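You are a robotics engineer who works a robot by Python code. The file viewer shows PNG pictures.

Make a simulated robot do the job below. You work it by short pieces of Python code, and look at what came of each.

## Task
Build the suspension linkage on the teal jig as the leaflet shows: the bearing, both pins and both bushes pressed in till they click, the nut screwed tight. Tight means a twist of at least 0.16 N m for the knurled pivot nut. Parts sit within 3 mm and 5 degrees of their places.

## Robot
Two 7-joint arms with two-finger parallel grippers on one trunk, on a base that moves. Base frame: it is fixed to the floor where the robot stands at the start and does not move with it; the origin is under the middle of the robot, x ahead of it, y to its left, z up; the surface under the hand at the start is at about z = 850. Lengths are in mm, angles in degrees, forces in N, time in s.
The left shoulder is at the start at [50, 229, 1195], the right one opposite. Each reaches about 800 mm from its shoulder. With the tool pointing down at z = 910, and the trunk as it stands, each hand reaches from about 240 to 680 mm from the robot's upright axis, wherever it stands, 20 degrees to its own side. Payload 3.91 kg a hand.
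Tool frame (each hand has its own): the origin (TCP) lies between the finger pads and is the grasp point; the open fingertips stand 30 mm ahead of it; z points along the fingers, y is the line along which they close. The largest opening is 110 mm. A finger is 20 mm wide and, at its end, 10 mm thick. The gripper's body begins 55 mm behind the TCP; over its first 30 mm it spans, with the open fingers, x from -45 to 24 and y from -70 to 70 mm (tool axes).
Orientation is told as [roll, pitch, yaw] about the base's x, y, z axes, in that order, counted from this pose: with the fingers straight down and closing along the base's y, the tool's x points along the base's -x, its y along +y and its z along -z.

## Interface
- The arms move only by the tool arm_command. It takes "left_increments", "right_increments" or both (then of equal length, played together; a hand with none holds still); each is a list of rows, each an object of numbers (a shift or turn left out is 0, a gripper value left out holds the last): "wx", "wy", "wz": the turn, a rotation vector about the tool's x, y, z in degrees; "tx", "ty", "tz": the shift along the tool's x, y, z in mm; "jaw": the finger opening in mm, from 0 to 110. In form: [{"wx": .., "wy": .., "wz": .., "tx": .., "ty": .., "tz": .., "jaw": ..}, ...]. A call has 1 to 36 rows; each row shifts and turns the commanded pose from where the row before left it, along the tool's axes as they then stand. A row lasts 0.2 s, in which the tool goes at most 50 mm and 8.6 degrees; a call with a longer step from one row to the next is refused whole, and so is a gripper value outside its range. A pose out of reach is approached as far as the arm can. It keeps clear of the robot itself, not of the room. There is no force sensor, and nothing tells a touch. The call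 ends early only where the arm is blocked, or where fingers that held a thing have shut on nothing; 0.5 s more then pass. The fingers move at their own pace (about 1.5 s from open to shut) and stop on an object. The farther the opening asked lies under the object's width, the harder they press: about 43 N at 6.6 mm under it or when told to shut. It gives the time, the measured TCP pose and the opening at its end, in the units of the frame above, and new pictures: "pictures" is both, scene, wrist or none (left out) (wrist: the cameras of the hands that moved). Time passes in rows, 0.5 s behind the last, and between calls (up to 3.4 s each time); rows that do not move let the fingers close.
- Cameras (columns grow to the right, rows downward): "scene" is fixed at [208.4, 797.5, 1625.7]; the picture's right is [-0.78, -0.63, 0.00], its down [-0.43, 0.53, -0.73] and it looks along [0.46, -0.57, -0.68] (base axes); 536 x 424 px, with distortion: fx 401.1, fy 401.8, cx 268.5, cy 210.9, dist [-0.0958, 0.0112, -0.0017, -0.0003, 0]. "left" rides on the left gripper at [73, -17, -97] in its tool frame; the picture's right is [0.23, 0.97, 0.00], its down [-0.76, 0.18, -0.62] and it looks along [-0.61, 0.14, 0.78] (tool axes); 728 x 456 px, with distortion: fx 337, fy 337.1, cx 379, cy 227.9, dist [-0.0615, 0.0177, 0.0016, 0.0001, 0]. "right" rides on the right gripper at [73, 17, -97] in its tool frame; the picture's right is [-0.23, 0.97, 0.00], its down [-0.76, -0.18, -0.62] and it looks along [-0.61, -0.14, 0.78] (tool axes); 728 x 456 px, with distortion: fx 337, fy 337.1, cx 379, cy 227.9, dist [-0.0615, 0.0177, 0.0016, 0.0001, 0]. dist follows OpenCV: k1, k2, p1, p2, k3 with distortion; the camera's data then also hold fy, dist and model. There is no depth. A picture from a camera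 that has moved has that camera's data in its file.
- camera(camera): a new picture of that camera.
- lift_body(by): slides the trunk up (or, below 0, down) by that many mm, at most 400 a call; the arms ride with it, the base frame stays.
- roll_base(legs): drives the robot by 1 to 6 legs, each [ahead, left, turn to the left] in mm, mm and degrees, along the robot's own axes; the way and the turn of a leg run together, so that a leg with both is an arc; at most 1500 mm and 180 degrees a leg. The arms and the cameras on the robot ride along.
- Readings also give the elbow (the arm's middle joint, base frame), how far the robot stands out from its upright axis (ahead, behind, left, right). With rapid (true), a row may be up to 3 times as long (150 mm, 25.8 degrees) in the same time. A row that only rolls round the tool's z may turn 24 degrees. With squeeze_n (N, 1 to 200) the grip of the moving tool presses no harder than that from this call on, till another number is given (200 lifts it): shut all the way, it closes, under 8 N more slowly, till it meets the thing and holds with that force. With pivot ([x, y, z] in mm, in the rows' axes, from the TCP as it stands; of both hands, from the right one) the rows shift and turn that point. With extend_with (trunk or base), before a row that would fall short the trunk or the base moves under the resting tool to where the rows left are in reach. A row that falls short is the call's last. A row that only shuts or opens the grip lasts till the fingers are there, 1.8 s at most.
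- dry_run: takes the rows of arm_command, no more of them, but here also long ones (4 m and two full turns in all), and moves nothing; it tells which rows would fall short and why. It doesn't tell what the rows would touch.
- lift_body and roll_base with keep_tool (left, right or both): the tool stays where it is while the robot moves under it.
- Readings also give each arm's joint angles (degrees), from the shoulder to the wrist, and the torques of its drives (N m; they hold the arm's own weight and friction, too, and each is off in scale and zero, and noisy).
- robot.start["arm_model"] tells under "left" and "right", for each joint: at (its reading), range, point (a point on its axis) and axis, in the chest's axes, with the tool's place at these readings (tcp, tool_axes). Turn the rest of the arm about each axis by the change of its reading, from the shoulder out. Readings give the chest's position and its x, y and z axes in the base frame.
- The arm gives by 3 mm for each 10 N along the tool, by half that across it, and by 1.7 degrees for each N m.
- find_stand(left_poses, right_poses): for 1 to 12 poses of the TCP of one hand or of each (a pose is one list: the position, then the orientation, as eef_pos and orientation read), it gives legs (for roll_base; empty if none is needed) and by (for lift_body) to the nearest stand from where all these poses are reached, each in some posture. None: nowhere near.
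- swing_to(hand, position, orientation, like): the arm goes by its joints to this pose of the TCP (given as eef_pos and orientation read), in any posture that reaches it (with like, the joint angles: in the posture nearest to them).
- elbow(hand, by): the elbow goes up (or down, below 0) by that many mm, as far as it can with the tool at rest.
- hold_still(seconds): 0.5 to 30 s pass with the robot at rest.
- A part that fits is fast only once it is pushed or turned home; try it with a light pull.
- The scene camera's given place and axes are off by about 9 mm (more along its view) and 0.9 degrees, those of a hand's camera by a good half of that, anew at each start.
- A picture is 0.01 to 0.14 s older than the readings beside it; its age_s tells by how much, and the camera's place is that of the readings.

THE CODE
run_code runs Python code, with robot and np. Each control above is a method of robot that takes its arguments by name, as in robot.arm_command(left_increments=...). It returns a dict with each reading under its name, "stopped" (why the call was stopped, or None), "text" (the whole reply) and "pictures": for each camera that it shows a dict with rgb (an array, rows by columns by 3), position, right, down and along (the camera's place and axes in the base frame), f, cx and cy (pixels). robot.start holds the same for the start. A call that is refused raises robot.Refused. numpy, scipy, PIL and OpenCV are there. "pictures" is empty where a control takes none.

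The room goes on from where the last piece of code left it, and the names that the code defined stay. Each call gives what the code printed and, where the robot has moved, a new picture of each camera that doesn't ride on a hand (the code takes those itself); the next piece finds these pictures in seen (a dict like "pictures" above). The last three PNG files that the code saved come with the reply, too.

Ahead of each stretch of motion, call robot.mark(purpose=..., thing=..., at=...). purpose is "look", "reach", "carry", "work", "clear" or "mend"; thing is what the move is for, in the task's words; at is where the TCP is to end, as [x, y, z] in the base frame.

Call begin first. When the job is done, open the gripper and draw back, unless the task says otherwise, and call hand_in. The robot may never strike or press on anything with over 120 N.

Request:
begin()

```text
The code runs in /workdir/runs/start0.
t: 0.0
left_eef_pos: [298.4, 290.2, 1212.7]
left_orientation: [0.0, 0.1, 0.1]
left_finger_gap: 109.9
left_joint angles: [-6.1, 119.2, 37.7, 122.2, -49.3, 96.8, -133.8]
left_joint torques: [4.42, 8.2, 3.7, -5.04, 0.07, 0.03, -0.03]
left_elbow: [82.7, 495.8, 1355.3]
right_eef_pos: [417.1, 12.8, 1224.2]
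right_orientation: [0.1, -0.1, 0.0]
right_finger_gap: 109.8
right_joint angles: [111.1, 8.9, -76.5, 80.7, 109.0, -109.0, 77.5]
right_joint torques: [13.78, 2.32, 5.81, -1.81, -0.11, -0.01, -0.02]
right_elbow: [338.9, -256.3, 1310.6]
trunk travel left (down, up): [-415.0, 88.0]
robot x, y, heading: [1.5, 0.3, -0.2]
stands out: [461.0, 295.0, 567.0, 321.0]
chest position: [0.0, -1.3, 1194.4]
chest axes: [[1.0, 0.0, 0.0], [0.0, 1.0, 0.0], [0.0, 0.0, 1.0]]
at 0 s; pictures: scene
```

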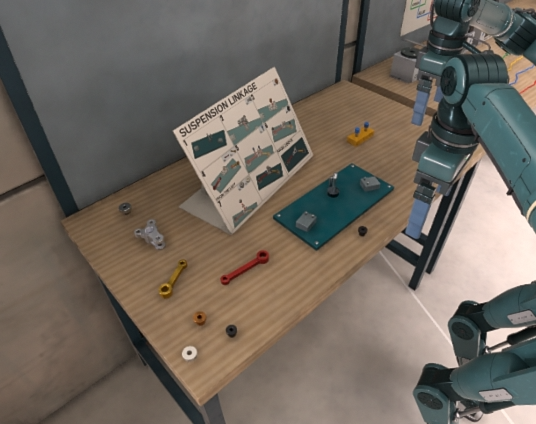

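```python
from PIL import Image
import cv2, json
print(robot.start.keys())
print(robot.start['arm_model'])
def save(p,name,scale=1,crop=None):
    im=Image.fromarray(np.asarray(p['rgb']).astype('uint8'))
    if crop: im=im.crop(crop)
    if scale!=1: im=im.resize((int(im.width*scale),int(im.height*scale)),Image.LANCZOS)
    im.save(name)
P0={}
for c in ['scene','left','right']:
    r=robot.camera(camera=c)
    P0[c]=r['pictures'][c]
    print({k:v for k,v in P0[c].items() if k!='rgb'})
save(P0['scene'],'s.png',3); save(P0['left'],'l.png',2); save(P0['right'],'r.png',2)
```

```text
dict_keys(['stopped', 'text', 't', 'left_eef_pos', 'left_orientation', 'left_finger_gap', 'left_joint angles', 'left_joint torques', 'left_elbow', 'right_eef_pos', 'right_orientation', 'right_finger_gap', 'right_joint angles', 'right_joint torques', 'right_elbow', 'trunk travel left (down, up)', 'robot x, y, heading', 'stands out', 'chest position', 'chest axes', 'pictures', 'arm_model'])
{'left': {'at': [-6.12, 119.19, 37.66, 122.19, -49.25, 96.83, -133.76], 'range': [[-66.0, 170.0], [-23.0, 147.0], [-147.0, 147.0], [2.0, 144.0], [-164.0, 164.0], [-115.0, 115.0], [-172.0, 172.0]], 'point': [[50.0, 164.6, 0.0], [50.0, 229.0, 0.0], [54.8, 310.2, 45.1], [83.0, 493.7, 159.3], [158.8, 436.4, 183.6], [298.8, 290.1, 207.9], [298.8, 290.1, 152.9]], 'axis': [[0.0, -1.0, 0.0], [0.9943, 0.0, -0.1065], [-0.052, -0.873, -0.485], [0.5338, 0.3861, -0.7523], [-0.6866, 0.7172, -0.1191], [0.7223, 0.6915, -0.0001], [0.0, 0.0002, 1.0]], 'slides': [False, False, False, False, False, False, False], 'tcp': [298.8, 290.1, 17.9], 'tool_axes': [[-1.0, 0.0001, 0.0], [0.0001, 1.0, -0.0002], [0.0, -0.0002, -1.0]]}, 'right': {'at': [111.11, 8.86, -76.54, 80.66, 108.96, -108.98, 77.5], 'range': [[-66.0, 170.0], [-23.0, 147.0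], [-147.0, 147.0], [2.0, 144.0], [-164.0, 164.0], [-115.0, 115.0], [-172.0, 172.0]], 'point': [[50.0, -164.6, 0.0], [50.0, -229.0, 0.0], [135.7, -243.3, 33.1], [336.9, -257.6, 115.8], [374.5, -175.1, 153.1], [416.3, 13.2, 219.5], [416.3, 13.2, 164.5]], 'axis': [[0.0, -1.0, 0.0], [0.3602, 0.0, -0.9329], [0.9217, -0.1541, 0.3559], [-0.3838, -0.23, 0.8943], [0.2049, 0.9231, 0.3253], [0.9763, -0.2166, -0.0001], [-0.0001, 0.0001, -1.0]], 'slides': [False, False, False, False, False, False, False], 'tcp': [416.3, 13.2, 29.5], 'tool_axes': [[-1.0, 0.0002, 0.0001], [0.0002, 1.0, 0.0001], [-0.0001, 0.0001, -1.0]]}}
{'position': array([ 208.4,  797.5, 1625.7]), 'right': array([-0.7804, -0.6253,  0.    ]), 'down': array([-0.4257,  0.5313, -0.7324]), 'along': array([ 0.458 , -0.5716, -0.6808]), 'f': 401.1, 'cx': 268.5, 'cy': 210.9, 'fy': 401.8, 'dist': array([-0.0958,  0.0112, -0.0017, -0.0003,  0.    ]), 'model': 'radial', 'age_s': 0.064}
{'position': array([ 226.5,  272.7, 1309.6]), 'right': array([-2.275e-01,  9.738e-01, -7.000e-04]), 'down': array([0.7618, 0.1784, 0.6228]), 'along': array([ 0.6065,  0.1412, -0.7824]), 'f': 337.0, 'cx': 379.0, 'cy': 227.9, 'fy': 337.1, 'dist': array([-0.0615,  0.0177,  0.0016,  0.0001,  0.    ]), 'model': 'radial', 'age_s': 0.04}
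{'position': array([ 344. ,   30.3, 1321.7]), 'right': array([ 2.266e-01,  9.740e-01, -2.000e-04]), 'down': array([ 0.7617, -0.1771,  0.6232]), 'along': array([ 0.607 , -0.1413, -0.782 ]), 'f': 337.0, 'cx': 379.0, 'cy': 227.9, 'fy': 337.1, 'dist': array([-0.0615,  0.0177,  0.0016,  0.0001,  0.    ]), 'model': 'radial', 'age_s': 0.025}
at 0 s; pictures: s.png, l.png, r.png
```

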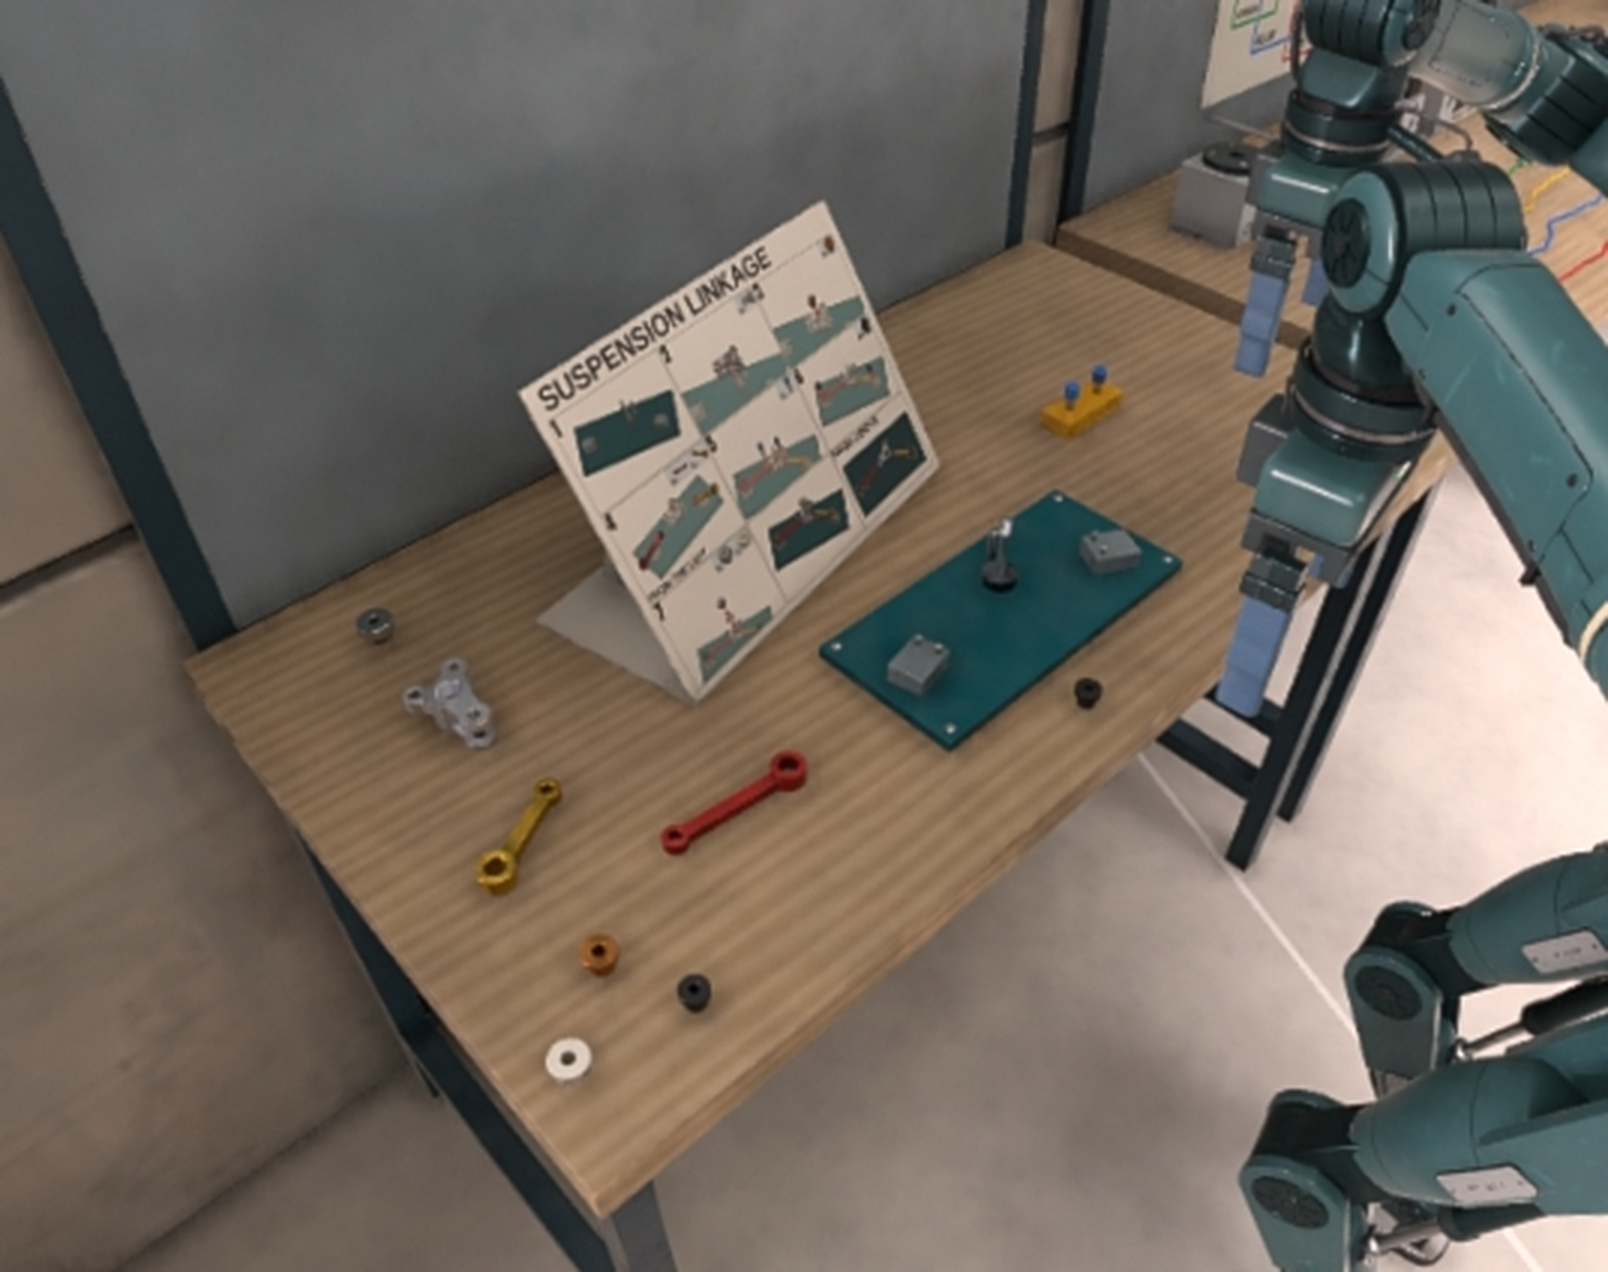

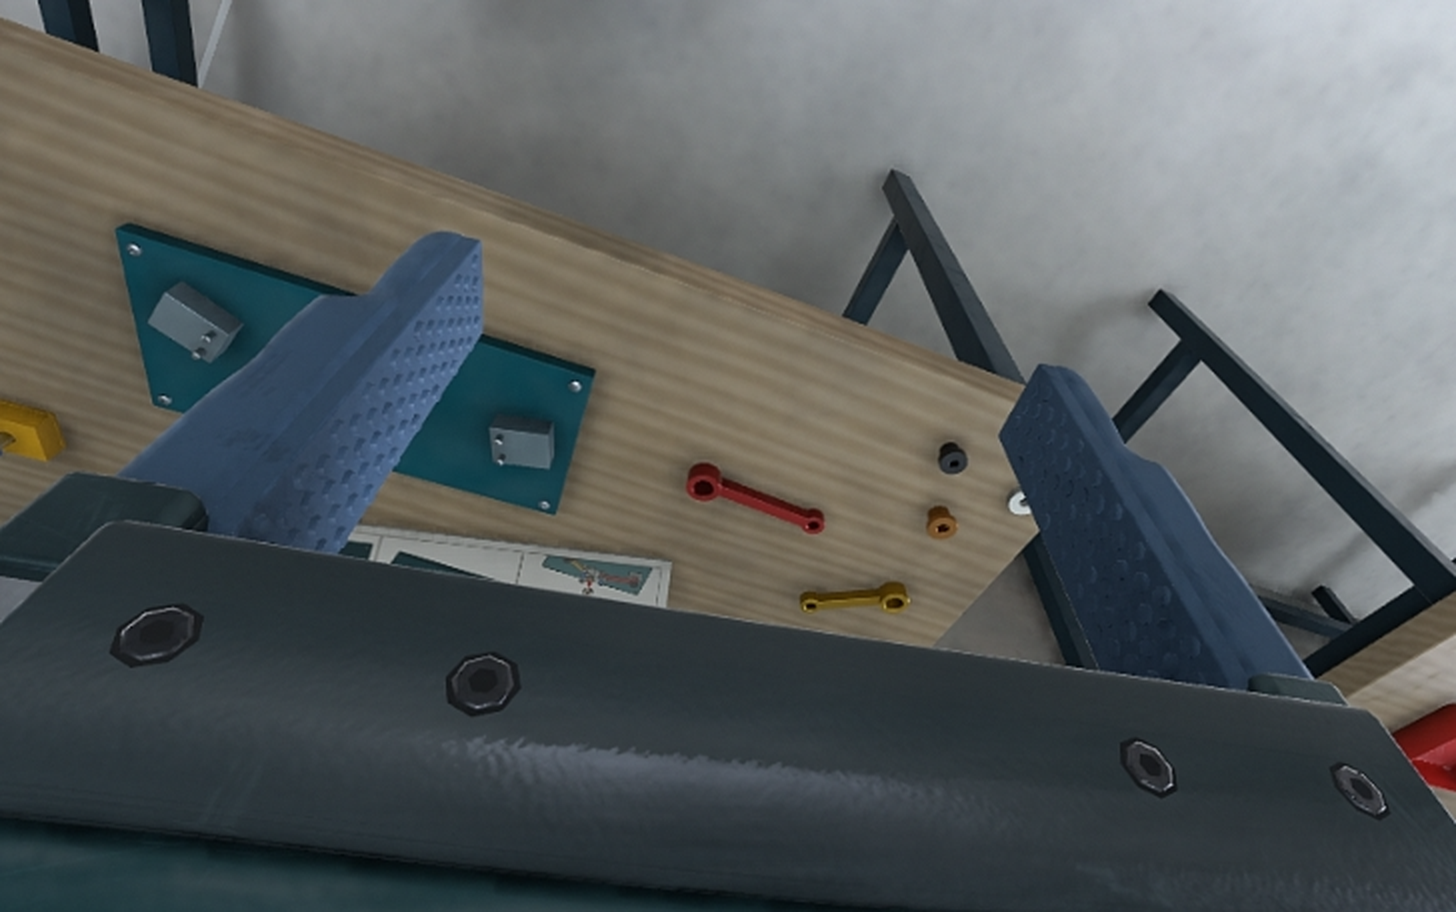

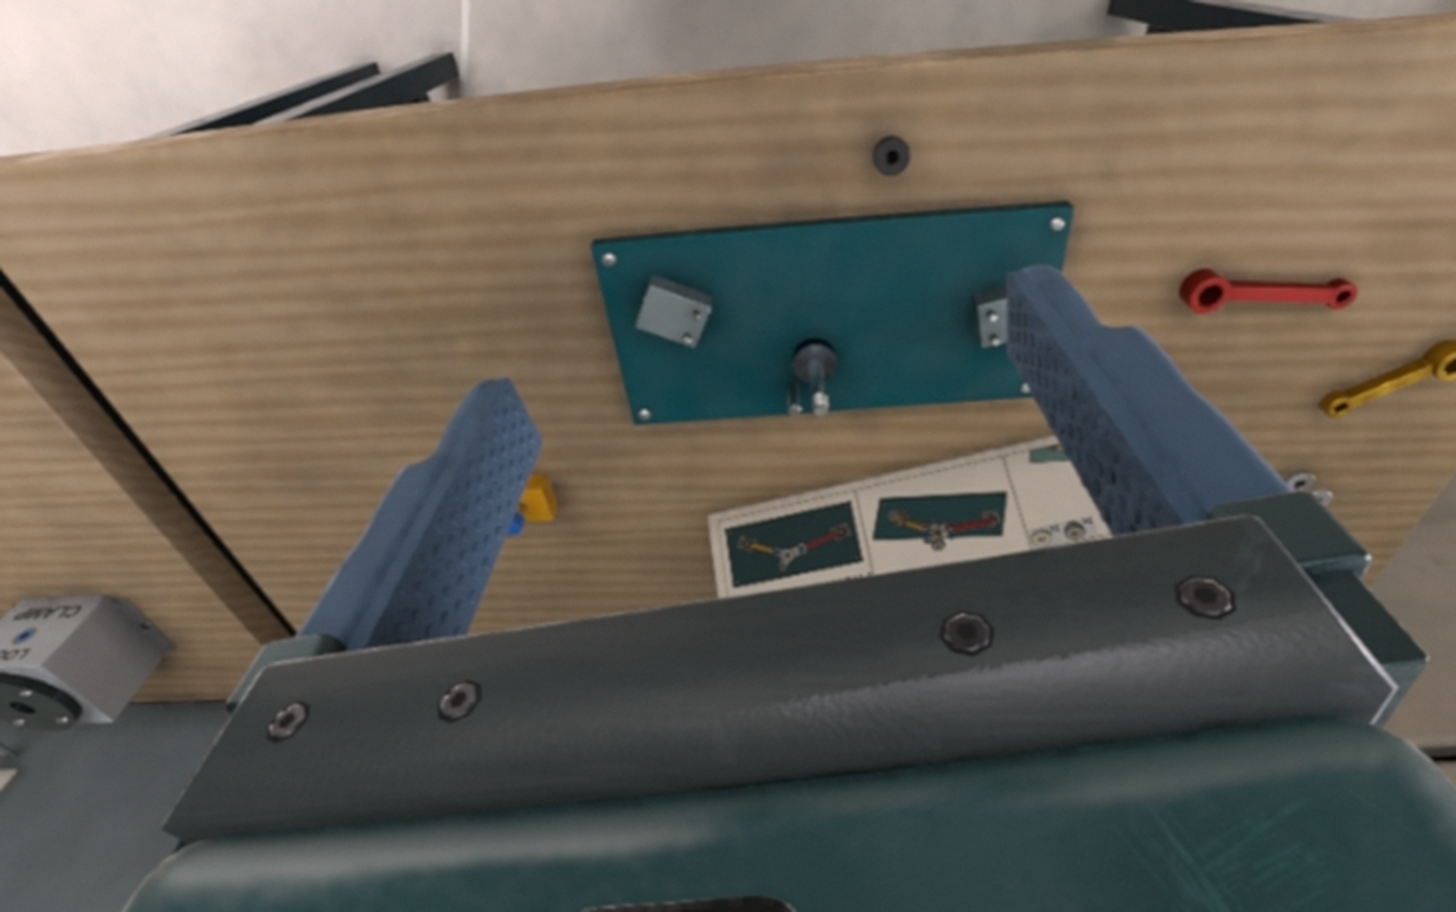

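```python
from scipy.spatial.transform import Rotation as Rot
from scipy.optimize import least_squares
np.set_printoptions(precision=2,suppress=True)
def K(p): return np.array([[p['f'],0,p['cx']],[0,p.get('fy',p['f']),p['cy']],[0,0,1.]])
def Rc(p): return np.array([p['right'],p['down'],p['along']],float).T
def ray(p,uv):
    n=cv2.undistortPoints(np.array(uv,float).reshape(-1,1,2),K(p),np.array(p['dist'],float)).reshape(-1,2)
    d=np.c_[n,np.ones(len(n))]@Rc(p).T
    d/=np.linalg.norm(d,axis=1)[:,None]
    return d
def onz(p,uv,z):
    d=ray(p,uv); o=np.array(p['position'],float)
    t=(z-o[2])/d[:,2]
    return (o+d*t[:,None]).squeeze()
def proj(p,X):
    X=np.array(X,float).reshape(-1,3)
    c=(X-np.array(p['position']))@Rc(p)
    uv,_=cv2.projectPoints(c,np.zeros(3),np.zeros(3),K(p),np.array(p['dist'],float))
    return uv.reshape(-1,2).squeeze()
def tri(obs):
    A=np.zeros((3,3));b=np.zeros(3)
    for p,uv in obs:
        d=ray(p,uv)[0];M=np.eye(3)-np.outer(d,d);A+=M;b+=M@np.array(p['position'])
    X=np.linalg.solve(A,b)
    return X,[np.round(proj(p,X)-np.array(uv),1) for p,uv in obs]
S,L,R=P0['scene'],P0['left'],P0['right']
def d3(u,v,s=3): return ((u+.5)/s-.5,(v+.5)/s-.5)
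def d2(u,v): return d3(u,v,2)
print('screws')
print(tri([(S,d3(1168,560)),(L,d2(133,249)),(R,d2(609,260))]))
print(tri([(S,d3(1057,498)),(L,d2(164,399)),(R,d2(644,414))]))
print(tri([(S,d3(950,728)),(L,d2(574,385)),(R,d2(1057,224))]))
print(tri([(S,d3(836,647)),(L,d2(544,505)),(R,d2(1027,388))]))
print('post',tri([(S,d3(1006,525)),(R,d2(821,405))]))
print('bush',tri([(S,d3(1088,687)),(R,d2(891,156))]))
print('bush2',tri([(S,d3(694,988)),(L,d2(953,462))]))
print('bearing',tri([(S,d3(599,950)),(L,d2(942,526))]))
print('red big',tri([(S,d3(788,765)),(L,d2(702,487)),(R,d2(1210,293))]))
print('red small',tri([(S,d3(674,835)),(L,d2(814,523)),(R,d2(1344,295))]))
print('yel big',tri([(S,d3(494,866)),(L,d2(896,602))]))
print('yel small',tri([(S,d3(547,789)),(L,d2(809,604)),(R,d2(1338,406))]))
for n,uv in dict(washer=(568,1058),nut=(374,621),rocker=(450,690),pin1=(1072,390),pin2=(1099,374),lf1=(697,700),lf2=(940,466),c1=(600,1205),c2=(186,661),c3=(1030,240)).items():
    print(n,onz(S,d3(*uv),850),onz(S,d3(*uv),880))
src=np.float32([d3(519,392),d3(825,200),d3(940,466),d3(697,700)])
ims=[robot.camera(camera='scene')['pictures']['scene']['rgb'].astype(float) for i in range(6)]
avg=np.mean(ims,0).astype('uint8')
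H=cv2.getPerspectiveTransform(src,np.float32([[0,0],[1400,0],[1400,1100],[0,1100]]))
Image.fromarray(cv2.warpPerspective(avg,H,(1400,1100),flags=cv2.INTER_LANCZOS4)).save('leaf.png')
```

```text
screws
(array([ 487.62, -107.  ,  890.59]), [array([0.1, 3.3]), array([-5.7,  7.8]), array([-1.3, -3.3])])
(array([ 619.47, -127.85,  886.7 ]), [array([0.8, 4.1]), array([-4.9,  6.7]), array([-0.8,  0.1])])
(array([537.64, 191.97, 876.46]), [array([0.5, 3.1]), array([-4.5,  5.1]), array([ 1., -2.])])
(array([672.1 , 173.43, 874.44]), [array([0.7, 3.5]), array([-3.7,  4.2]), array([0.6, 0.1])])
post (array([601.51,  13.35, 956.39]), [array([1.2, 1.6]), array([0.5, 4. ])])
bush (array([469.18,  84.12, 893.15]), [array([0.4, 0.3]), array([0.3, 1.2])])
bush2 (array([536.11, 506.85, 881.82]), [array([1.8, 3.1]), array([-1.9,  4. ])])
bearing (array([608.85, 527.49, 881.  ]), [array([1.7, 3.4]), array([-2.,  4.])])
red big (array([617.93, 306.88, 873.98]), [array([0.9, 3.5]), array([-3.8,  3.7]), array([1.6, 0.1])])
red small (array([645.05, 414.47, 866.91]), [array([1., 4.]), array([-4.3,  3.8]), array([ 2.5, -0.4])])
yel big (array([724.19, 526.55, 877.34]), [array([1.5, 3.9]), array([-2.1,  4.2])])
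yel small (array([759.81, 443.84, 863.32]), [array([0.9, 3.8]), array([-3.2,  2.8]), array([1.9, 0.8])])
washer [588.94 587.67 850.  ] [574.23 595.79 880.  ]
nut [1068.49  394.6   850.  ] [1035.22  410.19  880.  ]
rocker [936.02 407.57 850.  ] [907.88 422.65 880.  ]
pin1 [ 749.84 -397.35  850.  ] [ 728.9  -351.14  880.  ]
pin2 [ 742.22 -452.51  850.  ] [ 721.57 -404.17  880.  ]
lf1 [752.3  275.42 850.  ] [731.26 295.61 880.  ]
lf2 [ 785.53 -161.27  850.  ] [ 763.21 -124.19  880.  ]
c1 [498.48 646.11 850.  ] [487.26 651.97 880.  ]
c2 [1164.88  544.11  850.  ] [1127.88  553.91  880.  ]
c3 [1007.36 -731.69  850.  ] [ 976.46 -672.55  880.  ]
at 0 s; pictures: leaf.png
```

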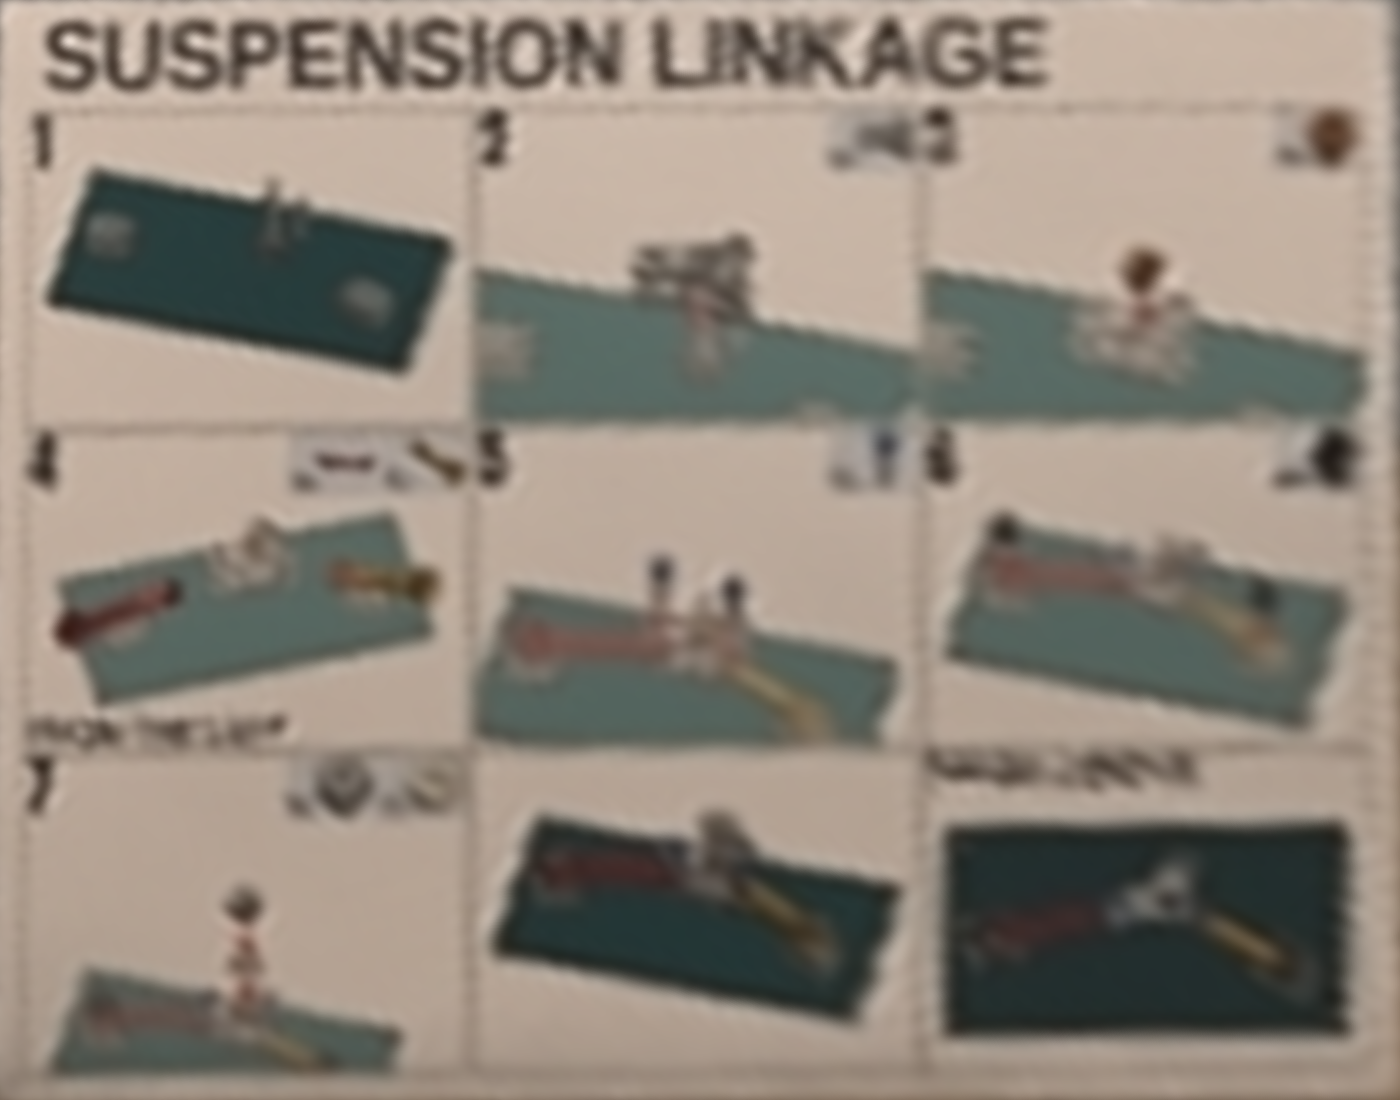

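```python
a=onz(S,d3(697,700),850); b=onz(S,d3(940,466),850)
e=(b-a)/np.linalg.norm(b-a)
for base,uv in [(a,d3(519,392)),(b,d3(825,200))]:
    d=ray(S,uv)[0];o=S['position'];t=((base-o)@e)/(d@e);X=o+t*d
    print('top',X,np.linalg.norm(X-base),np.degrees(np.arctan2(np.linalg.norm((X-base)[:2]),(X-base)[2])))
def ony(p,uv,y):
    d=ray(p,uv)[0];o=p['position'];return o+d*(y-o[1])/d[1]
for y in [-120,-80,-40,0]: print('knee far',ony(S,d3(1385,995),y))
for y in [80,120,160,200]: print('knee near',ony(S,d3(1288,1205),y))
for uv in [(600,1205),(900,945),(1140,745),(1225,675),(1400,500)]: print('edge',onz(S,d3(*uv),850))
for uv in [(0,158),(700,76),(1450,16)]: print('edgeR',onz(R,d2(*uv),850))
for uv in [(0,22),(500,205),(1020,395)]: print('edgeL',onz(L,d2(*uv),850))
print('foot',onz(L,d2(897,172),0),onz(L,d2(897,172),40),onz(L,d2(855,320),40), onz(L,d2(1160,292),0))
print('foot R',onz(R,d2(450,58),0),onz(R,d2(1112,5),0),onz(S,d3(1240,868),0))
for n,p in dict(rocker=[936,408,885],nut=[1060,398,885]).items():
    r=robot.find_stand(left_poses=[p+[0,0,0]]); print(n,r['text'])
save(dict(rgb=avg),'a.png',8,(105,190,235,310)); save(dict(rgb=avg),'b.png',8,(265,110,405,255)); save(R,'c.png',7,(290,90,570,305))
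```

```text
top [ 914.72  287.78 1111.63] 308.1940044669792 31.906994667190347
top [ 942.62 -149.31 1119.09] 311.8158409966703 30.34800529193382
knee far [ 128.79 -120.    464.34]
knee far [132.26 -80.   514.97]
knee far [135.73 -40.   565.6 ]
knee far [139.2    0.   616.23]
knee near [110.28  80.   312.  ]
knee near [115.75 120.   385.24]
knee near [121.22 160.   458.48]
knee near [126.69 200.   531.72]
edge [498.48 646.11 850.  ]
edge [462.93 368.32 850.  ]
edge [415.56  75.91 850.  ]
edge [393.28 -51.64 850.  ]
edge [ 352.98 -432.69  850.  ]
edgeR [ 334.51 -503.99  850.  ]
edgeR [405.06 -21.59 850.  ]
edgeR [469.94 433.84 850.  ]
edgeL [ 361.77 -161.47  850.  ]
edgeL [409.58 134.23 850.  ]
edgeL [471.19 549.7  850.  ]
foot [517.16 606.97   0.  ] [508.28 596.76  40.  ] [811.74 614.86  40.  ] [ 612.73 1236.48    0.  ]
foot R [ 382.55 -530.89    0.  ] [559.94 588.56   0.  ] [ 380.79 -571.78    0.  ]
rocker legs: [[225.0, 300.0, 0.0], [0.0, 0.0, -60.0]]
by: -100.0
nut legs: None
by: None
at 0 s; pictures: scene, a.png, b.png, c.png
```

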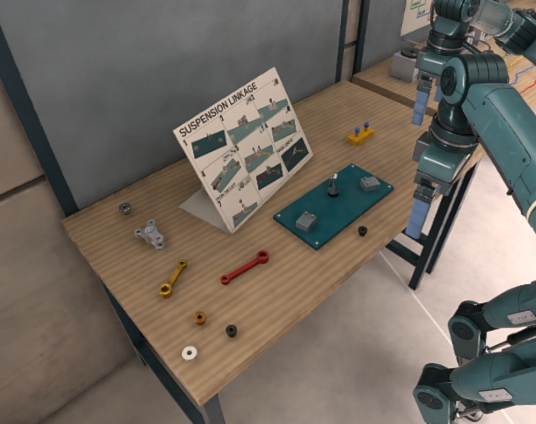

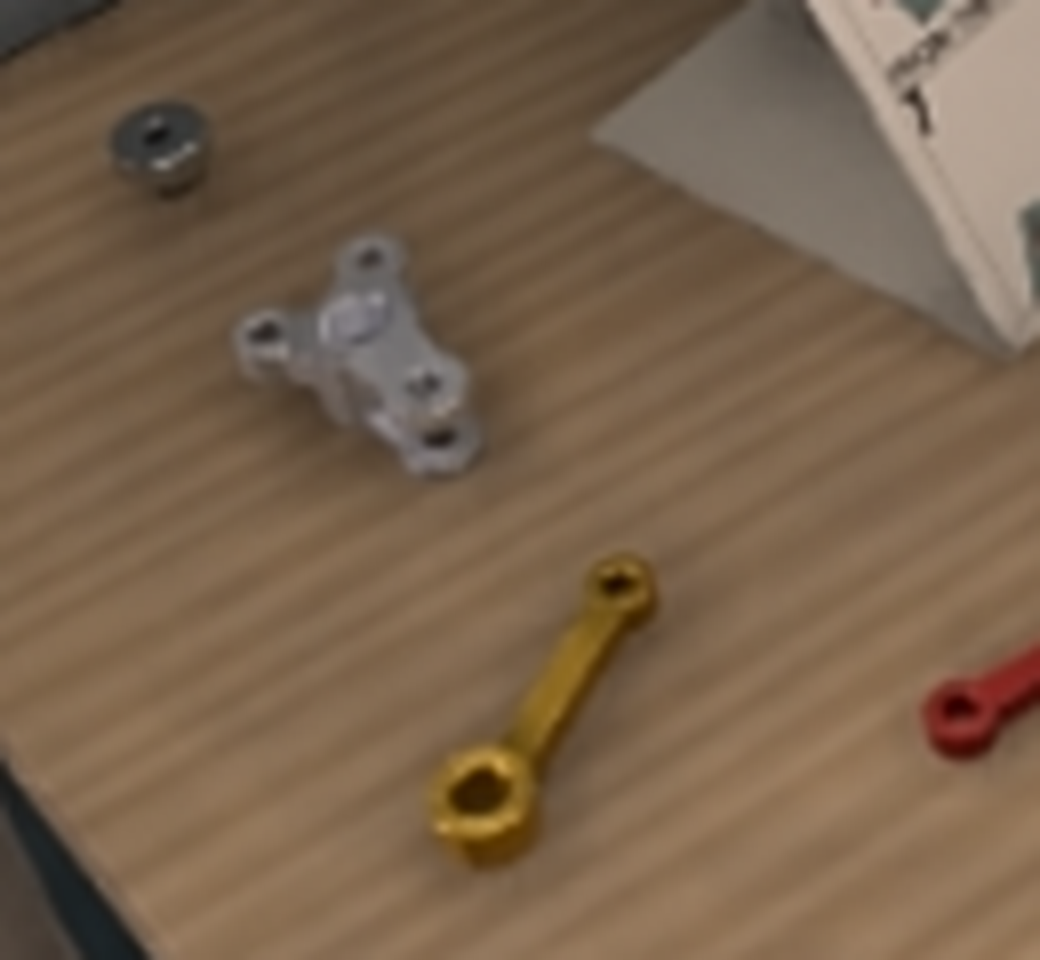

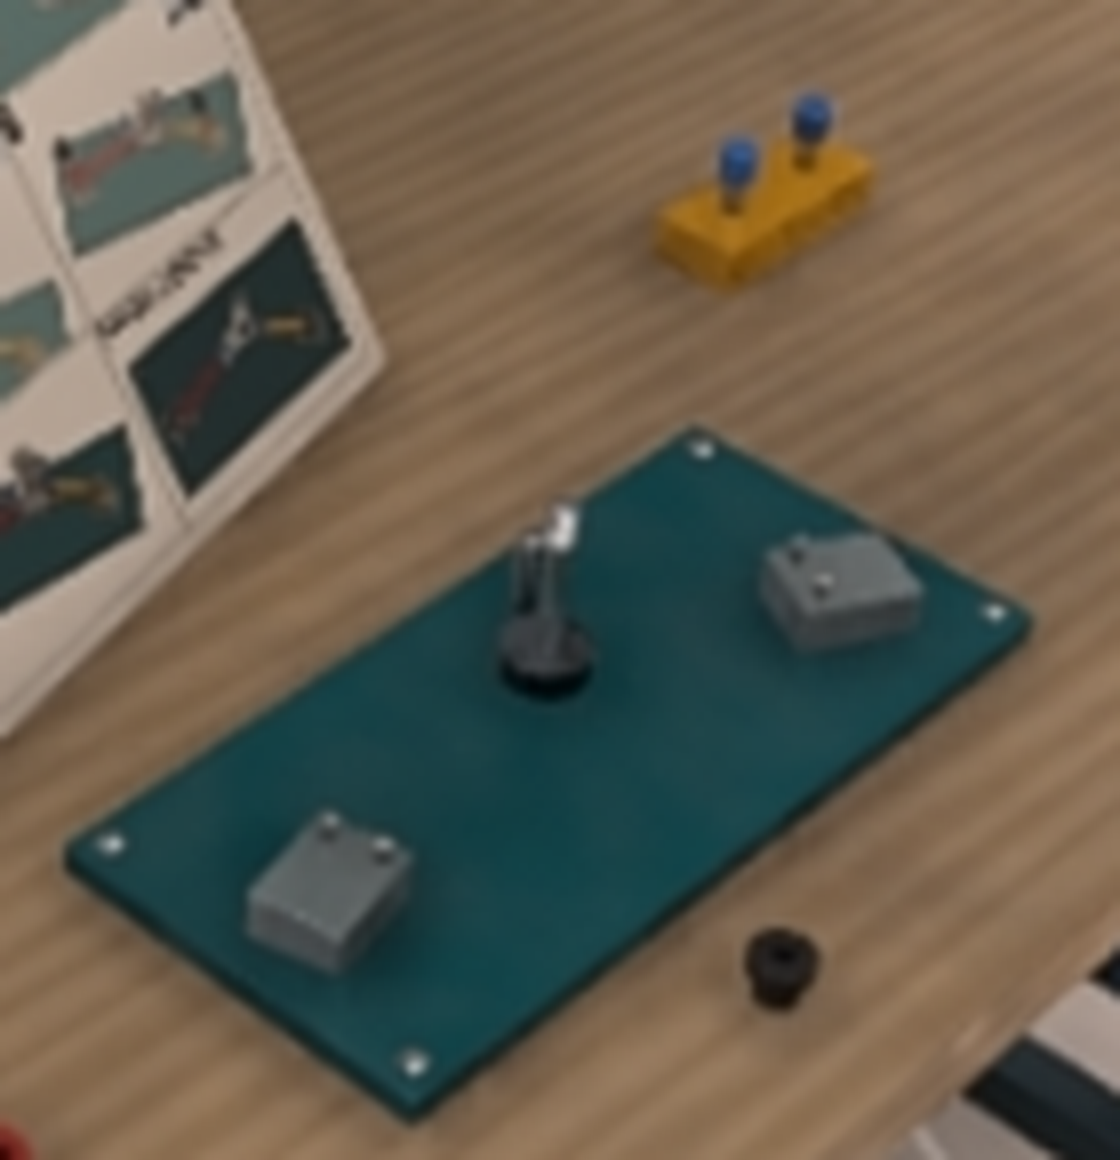

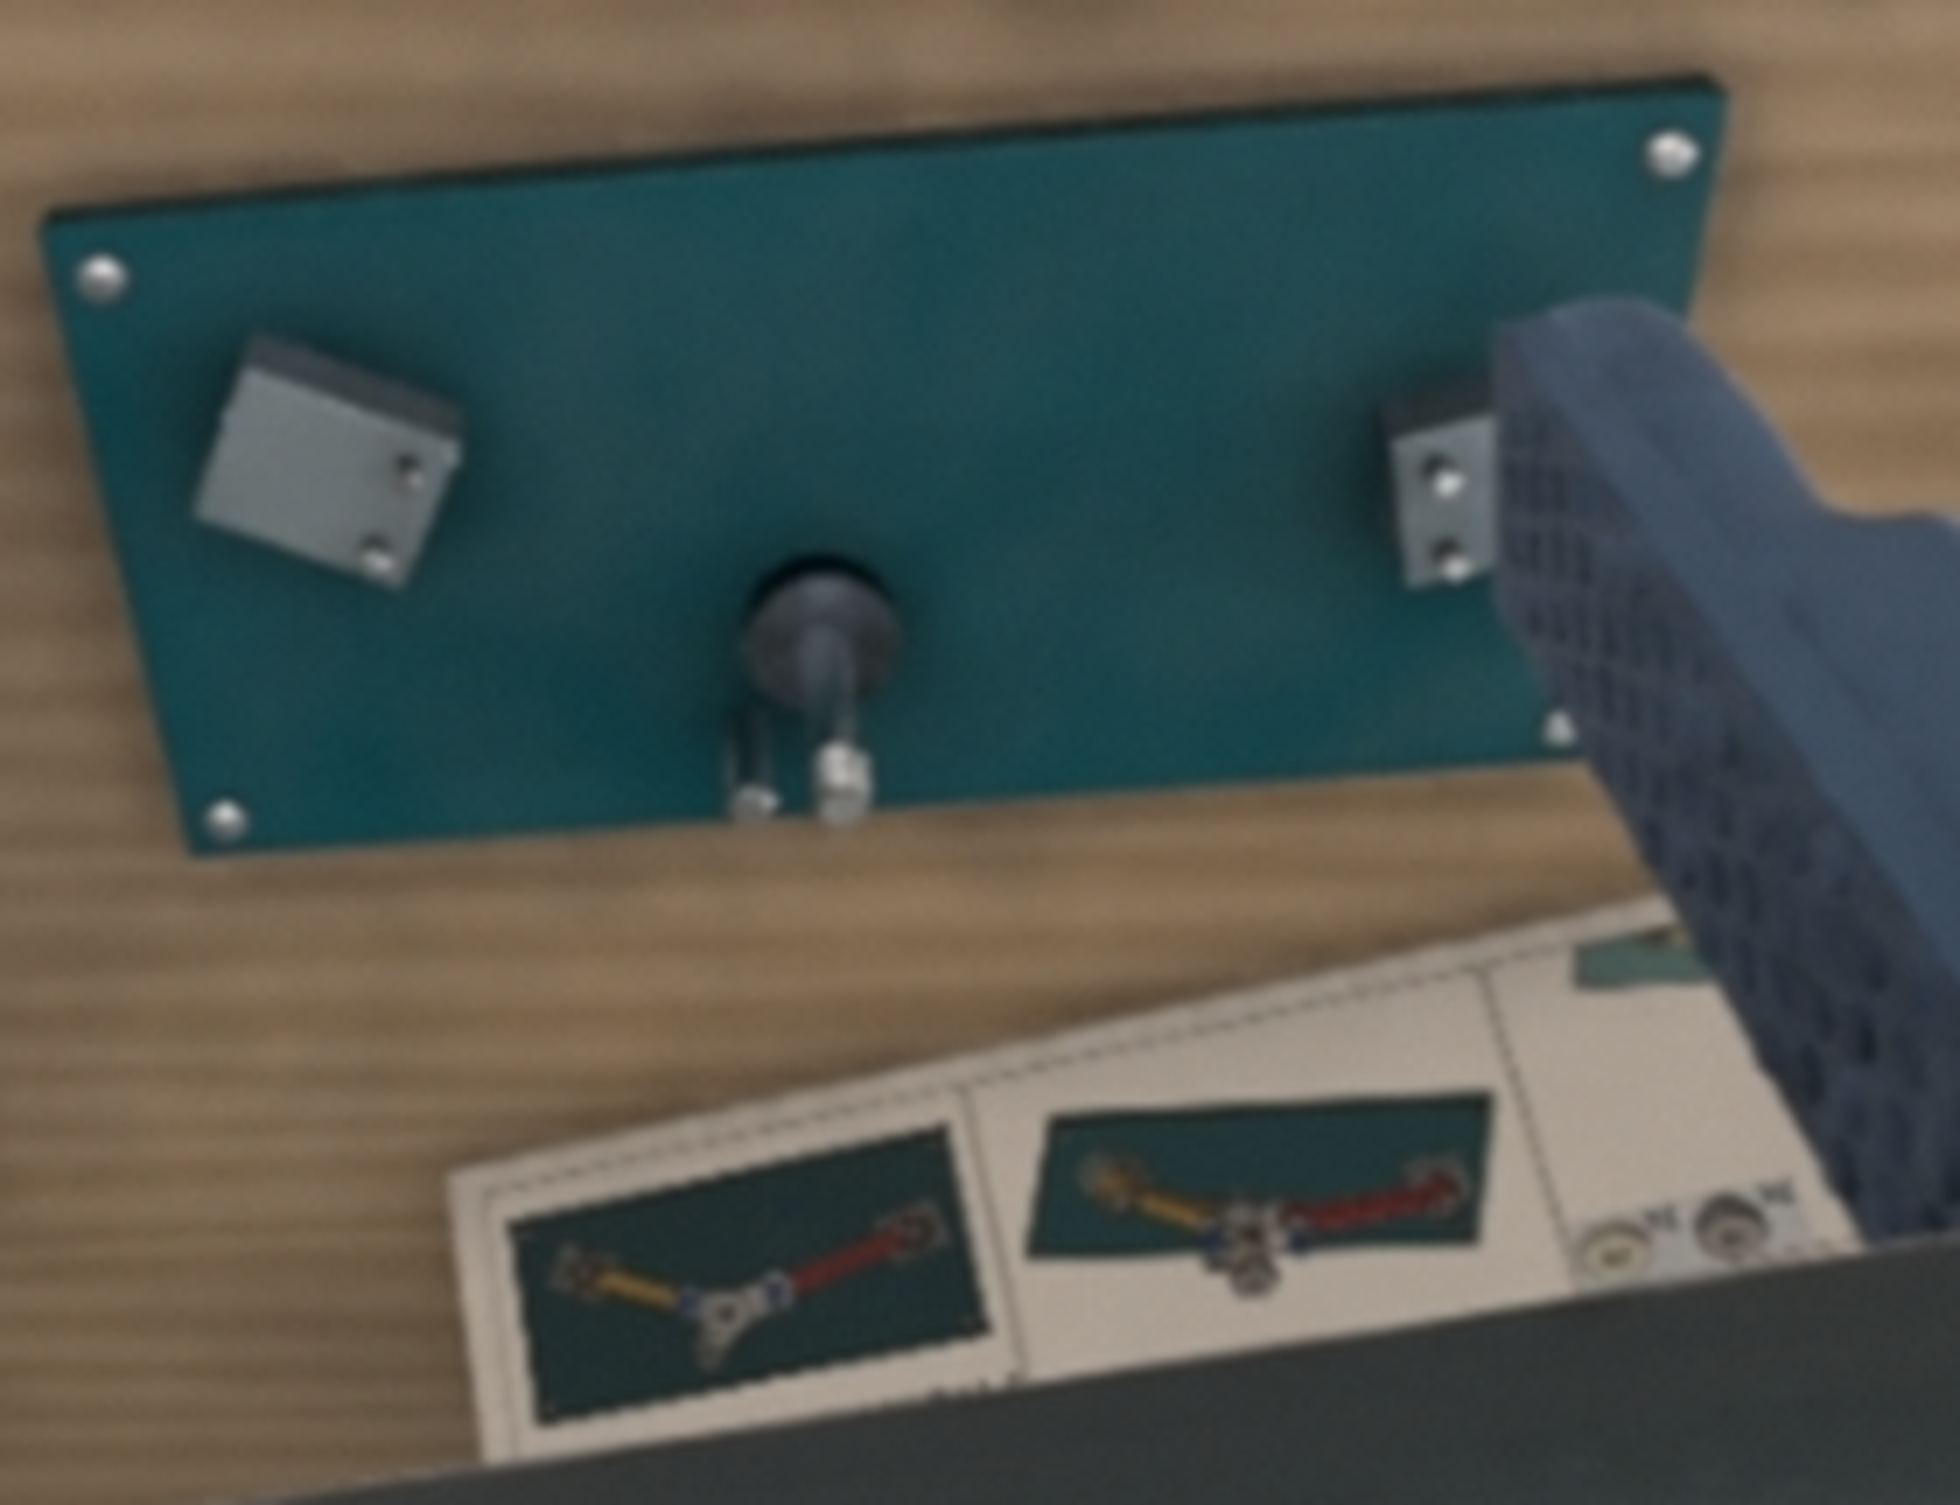

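```python
R0=np.diag([-1.,1,-1])
def ori2R(o): return Rot.from_euler('xyz',o,degrees=True).as_matrix()@R0
def R2ori(Rm): return Rot.from_matrix(Rm@R0).as_euler('xyz',degrees=True)
ST=dict(robot.start); LOG=[]
def upd(r,quiet=False):
    for k,v in r.items():
        if k not in('pictures',): ST[k]=v
    LOG.append({k:v for k,v in r.items() if k!='pictures'})
    if r.get('stopped'): print('STOPPED',r['stopped'])
    return r
def pose(h): return np.array(ST[h+'_eef_pos'],float),ori2R(ST[h+'_orientation'])
def show(h): print(h,ST[h+'_eef_pos'],ST[h+'_orientation'],'gap',ST[h+'_finger_gap'],'q',ST[h+'_joint angles'],'tau',ST[h+'_joint torques'])
def leg_to(x,y,hd):
    x0,y0,h0=ST['robot x, y, heading']; th=np.radians(hd-h0); a=np.radians(h0)
    d=np.array([[np.cos(a),np.sin(a)],[-np.sin(a),np.cos(a)]])@np.array([x-x0,y-y0])
    V=np.eye(2) if abs(th)<1e-6 else np.array([[np.sin(th),-(1-np.cos(th))],[1-np.cos(th),np.sin(th)]])/th
    v=np.linalg.solve(V,d); return [float(v[0]),float(v[1]),float(hd-h0)]
AM=robot.start['arm_model']
def fk(h,q,full=False):
    m=AM[h]; T=np.eye(3); t=np.zeros(3); pts=[];axs=[]
    for i in range(7):
        ax=np.array(m['axis'][i]);ax=ax/np.linalg.norm(ax);p=np.array(m['point'][i])
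        pts.append(T@p+t);axs.append(T@ax)
        Ri=Rot.from_rotvec(ax*np.radians(q[i]-m['at'][i])).as_matrix()
        t=t+T@(p-Ri@p);T=T@Ri
    C=np.array(ST['chest axes']).T;c=np.array(ST['chest position'])
    P=c+C@(T@np.array(m['tcp'])+t);Rm=C@T@np.array(m['tool_axes']).T
    if full: return P,Rm,np.array([c+C@p for p in pts]),np.array([C@a for a in axs])
    return P,Rm
lg=leg_to(190,250,-35);print(lg)
robot.mark(purpose='reach',thing='rocker',at=[600,317,1213])
r=upd(robot.roll_base(legs=[lg]));print(r['text'])
PIC={}
def snap(c,name,n=4):
    ps=[robot.camera(camera=c)['pictures'][c] for i in range(n)]
    p=dict(ps[-1]);p['rgb']=np.clip(np.mean([q['rgb'] for q in ps],0)+.5,0,255).astype('uint8');p['cam']=c
    if c!='scene': p['tcp']=pose(c);p['gap']=ST[c+'_finger_gap'];p['q']=list(ST[c+'_joint angles'])
    p['base']=list(ST['robot x, y, heading'])
    PIC[name]=p;return p
save(snap('left','L1'),'l.png',2);save(snap('right','R1'),'r.png',2);save(snap('scene','S1'),'s.png',3)
```

```text
[105.79334593676575, 299.5922769413558, -34.8]
t: 3.1
left_eef_pos: [599.4, 327.1, 1212.2]
left_orientation: [0.1, 0.1, -34.2]
left_finger_gap: 109.9
left_joint angles: [-6.1, 119.2, 37.7, 122.2, -49.2, 96.8, -133.8]
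left_joint torques: [4.54, 7.59, 3.72, -4.98, 0.07, 0.01, 0.0]
left_elbow: [536.2, 619.0, 1354.9]
right_eef_pos: [538.7, 31.7, 1224.8]
right_orientation: [0.0, 0.0, -34.2]
right_finger_gap: 109.8
right_joint angles: [111.1, 8.9, -76.5, 80.6, 109.0, -109.0, 77.5]
right_joint torques: [13.55, 2.28, 5.69, -1.61, -0.09, 0.0, -0.05]
right_elbow: [322.6, -147.8, 1310.5]
trunk travel left (down, up): [-415.0, 88.0]
robot x, y, heading: [186.0, 255.8, -34.1]
stands out: [462.0, 295.0, 568.0, 321.0]
chest position: [187.8, 254.7, 1193.5]
chest axes: [[0.8269, -0.5623, -0.0006], [0.5623, 0.8269, -0.0006], [0.0008, 0.0001, 1.0]]
at 3 s; pictures: scene, l.png, r.png, s.png
```

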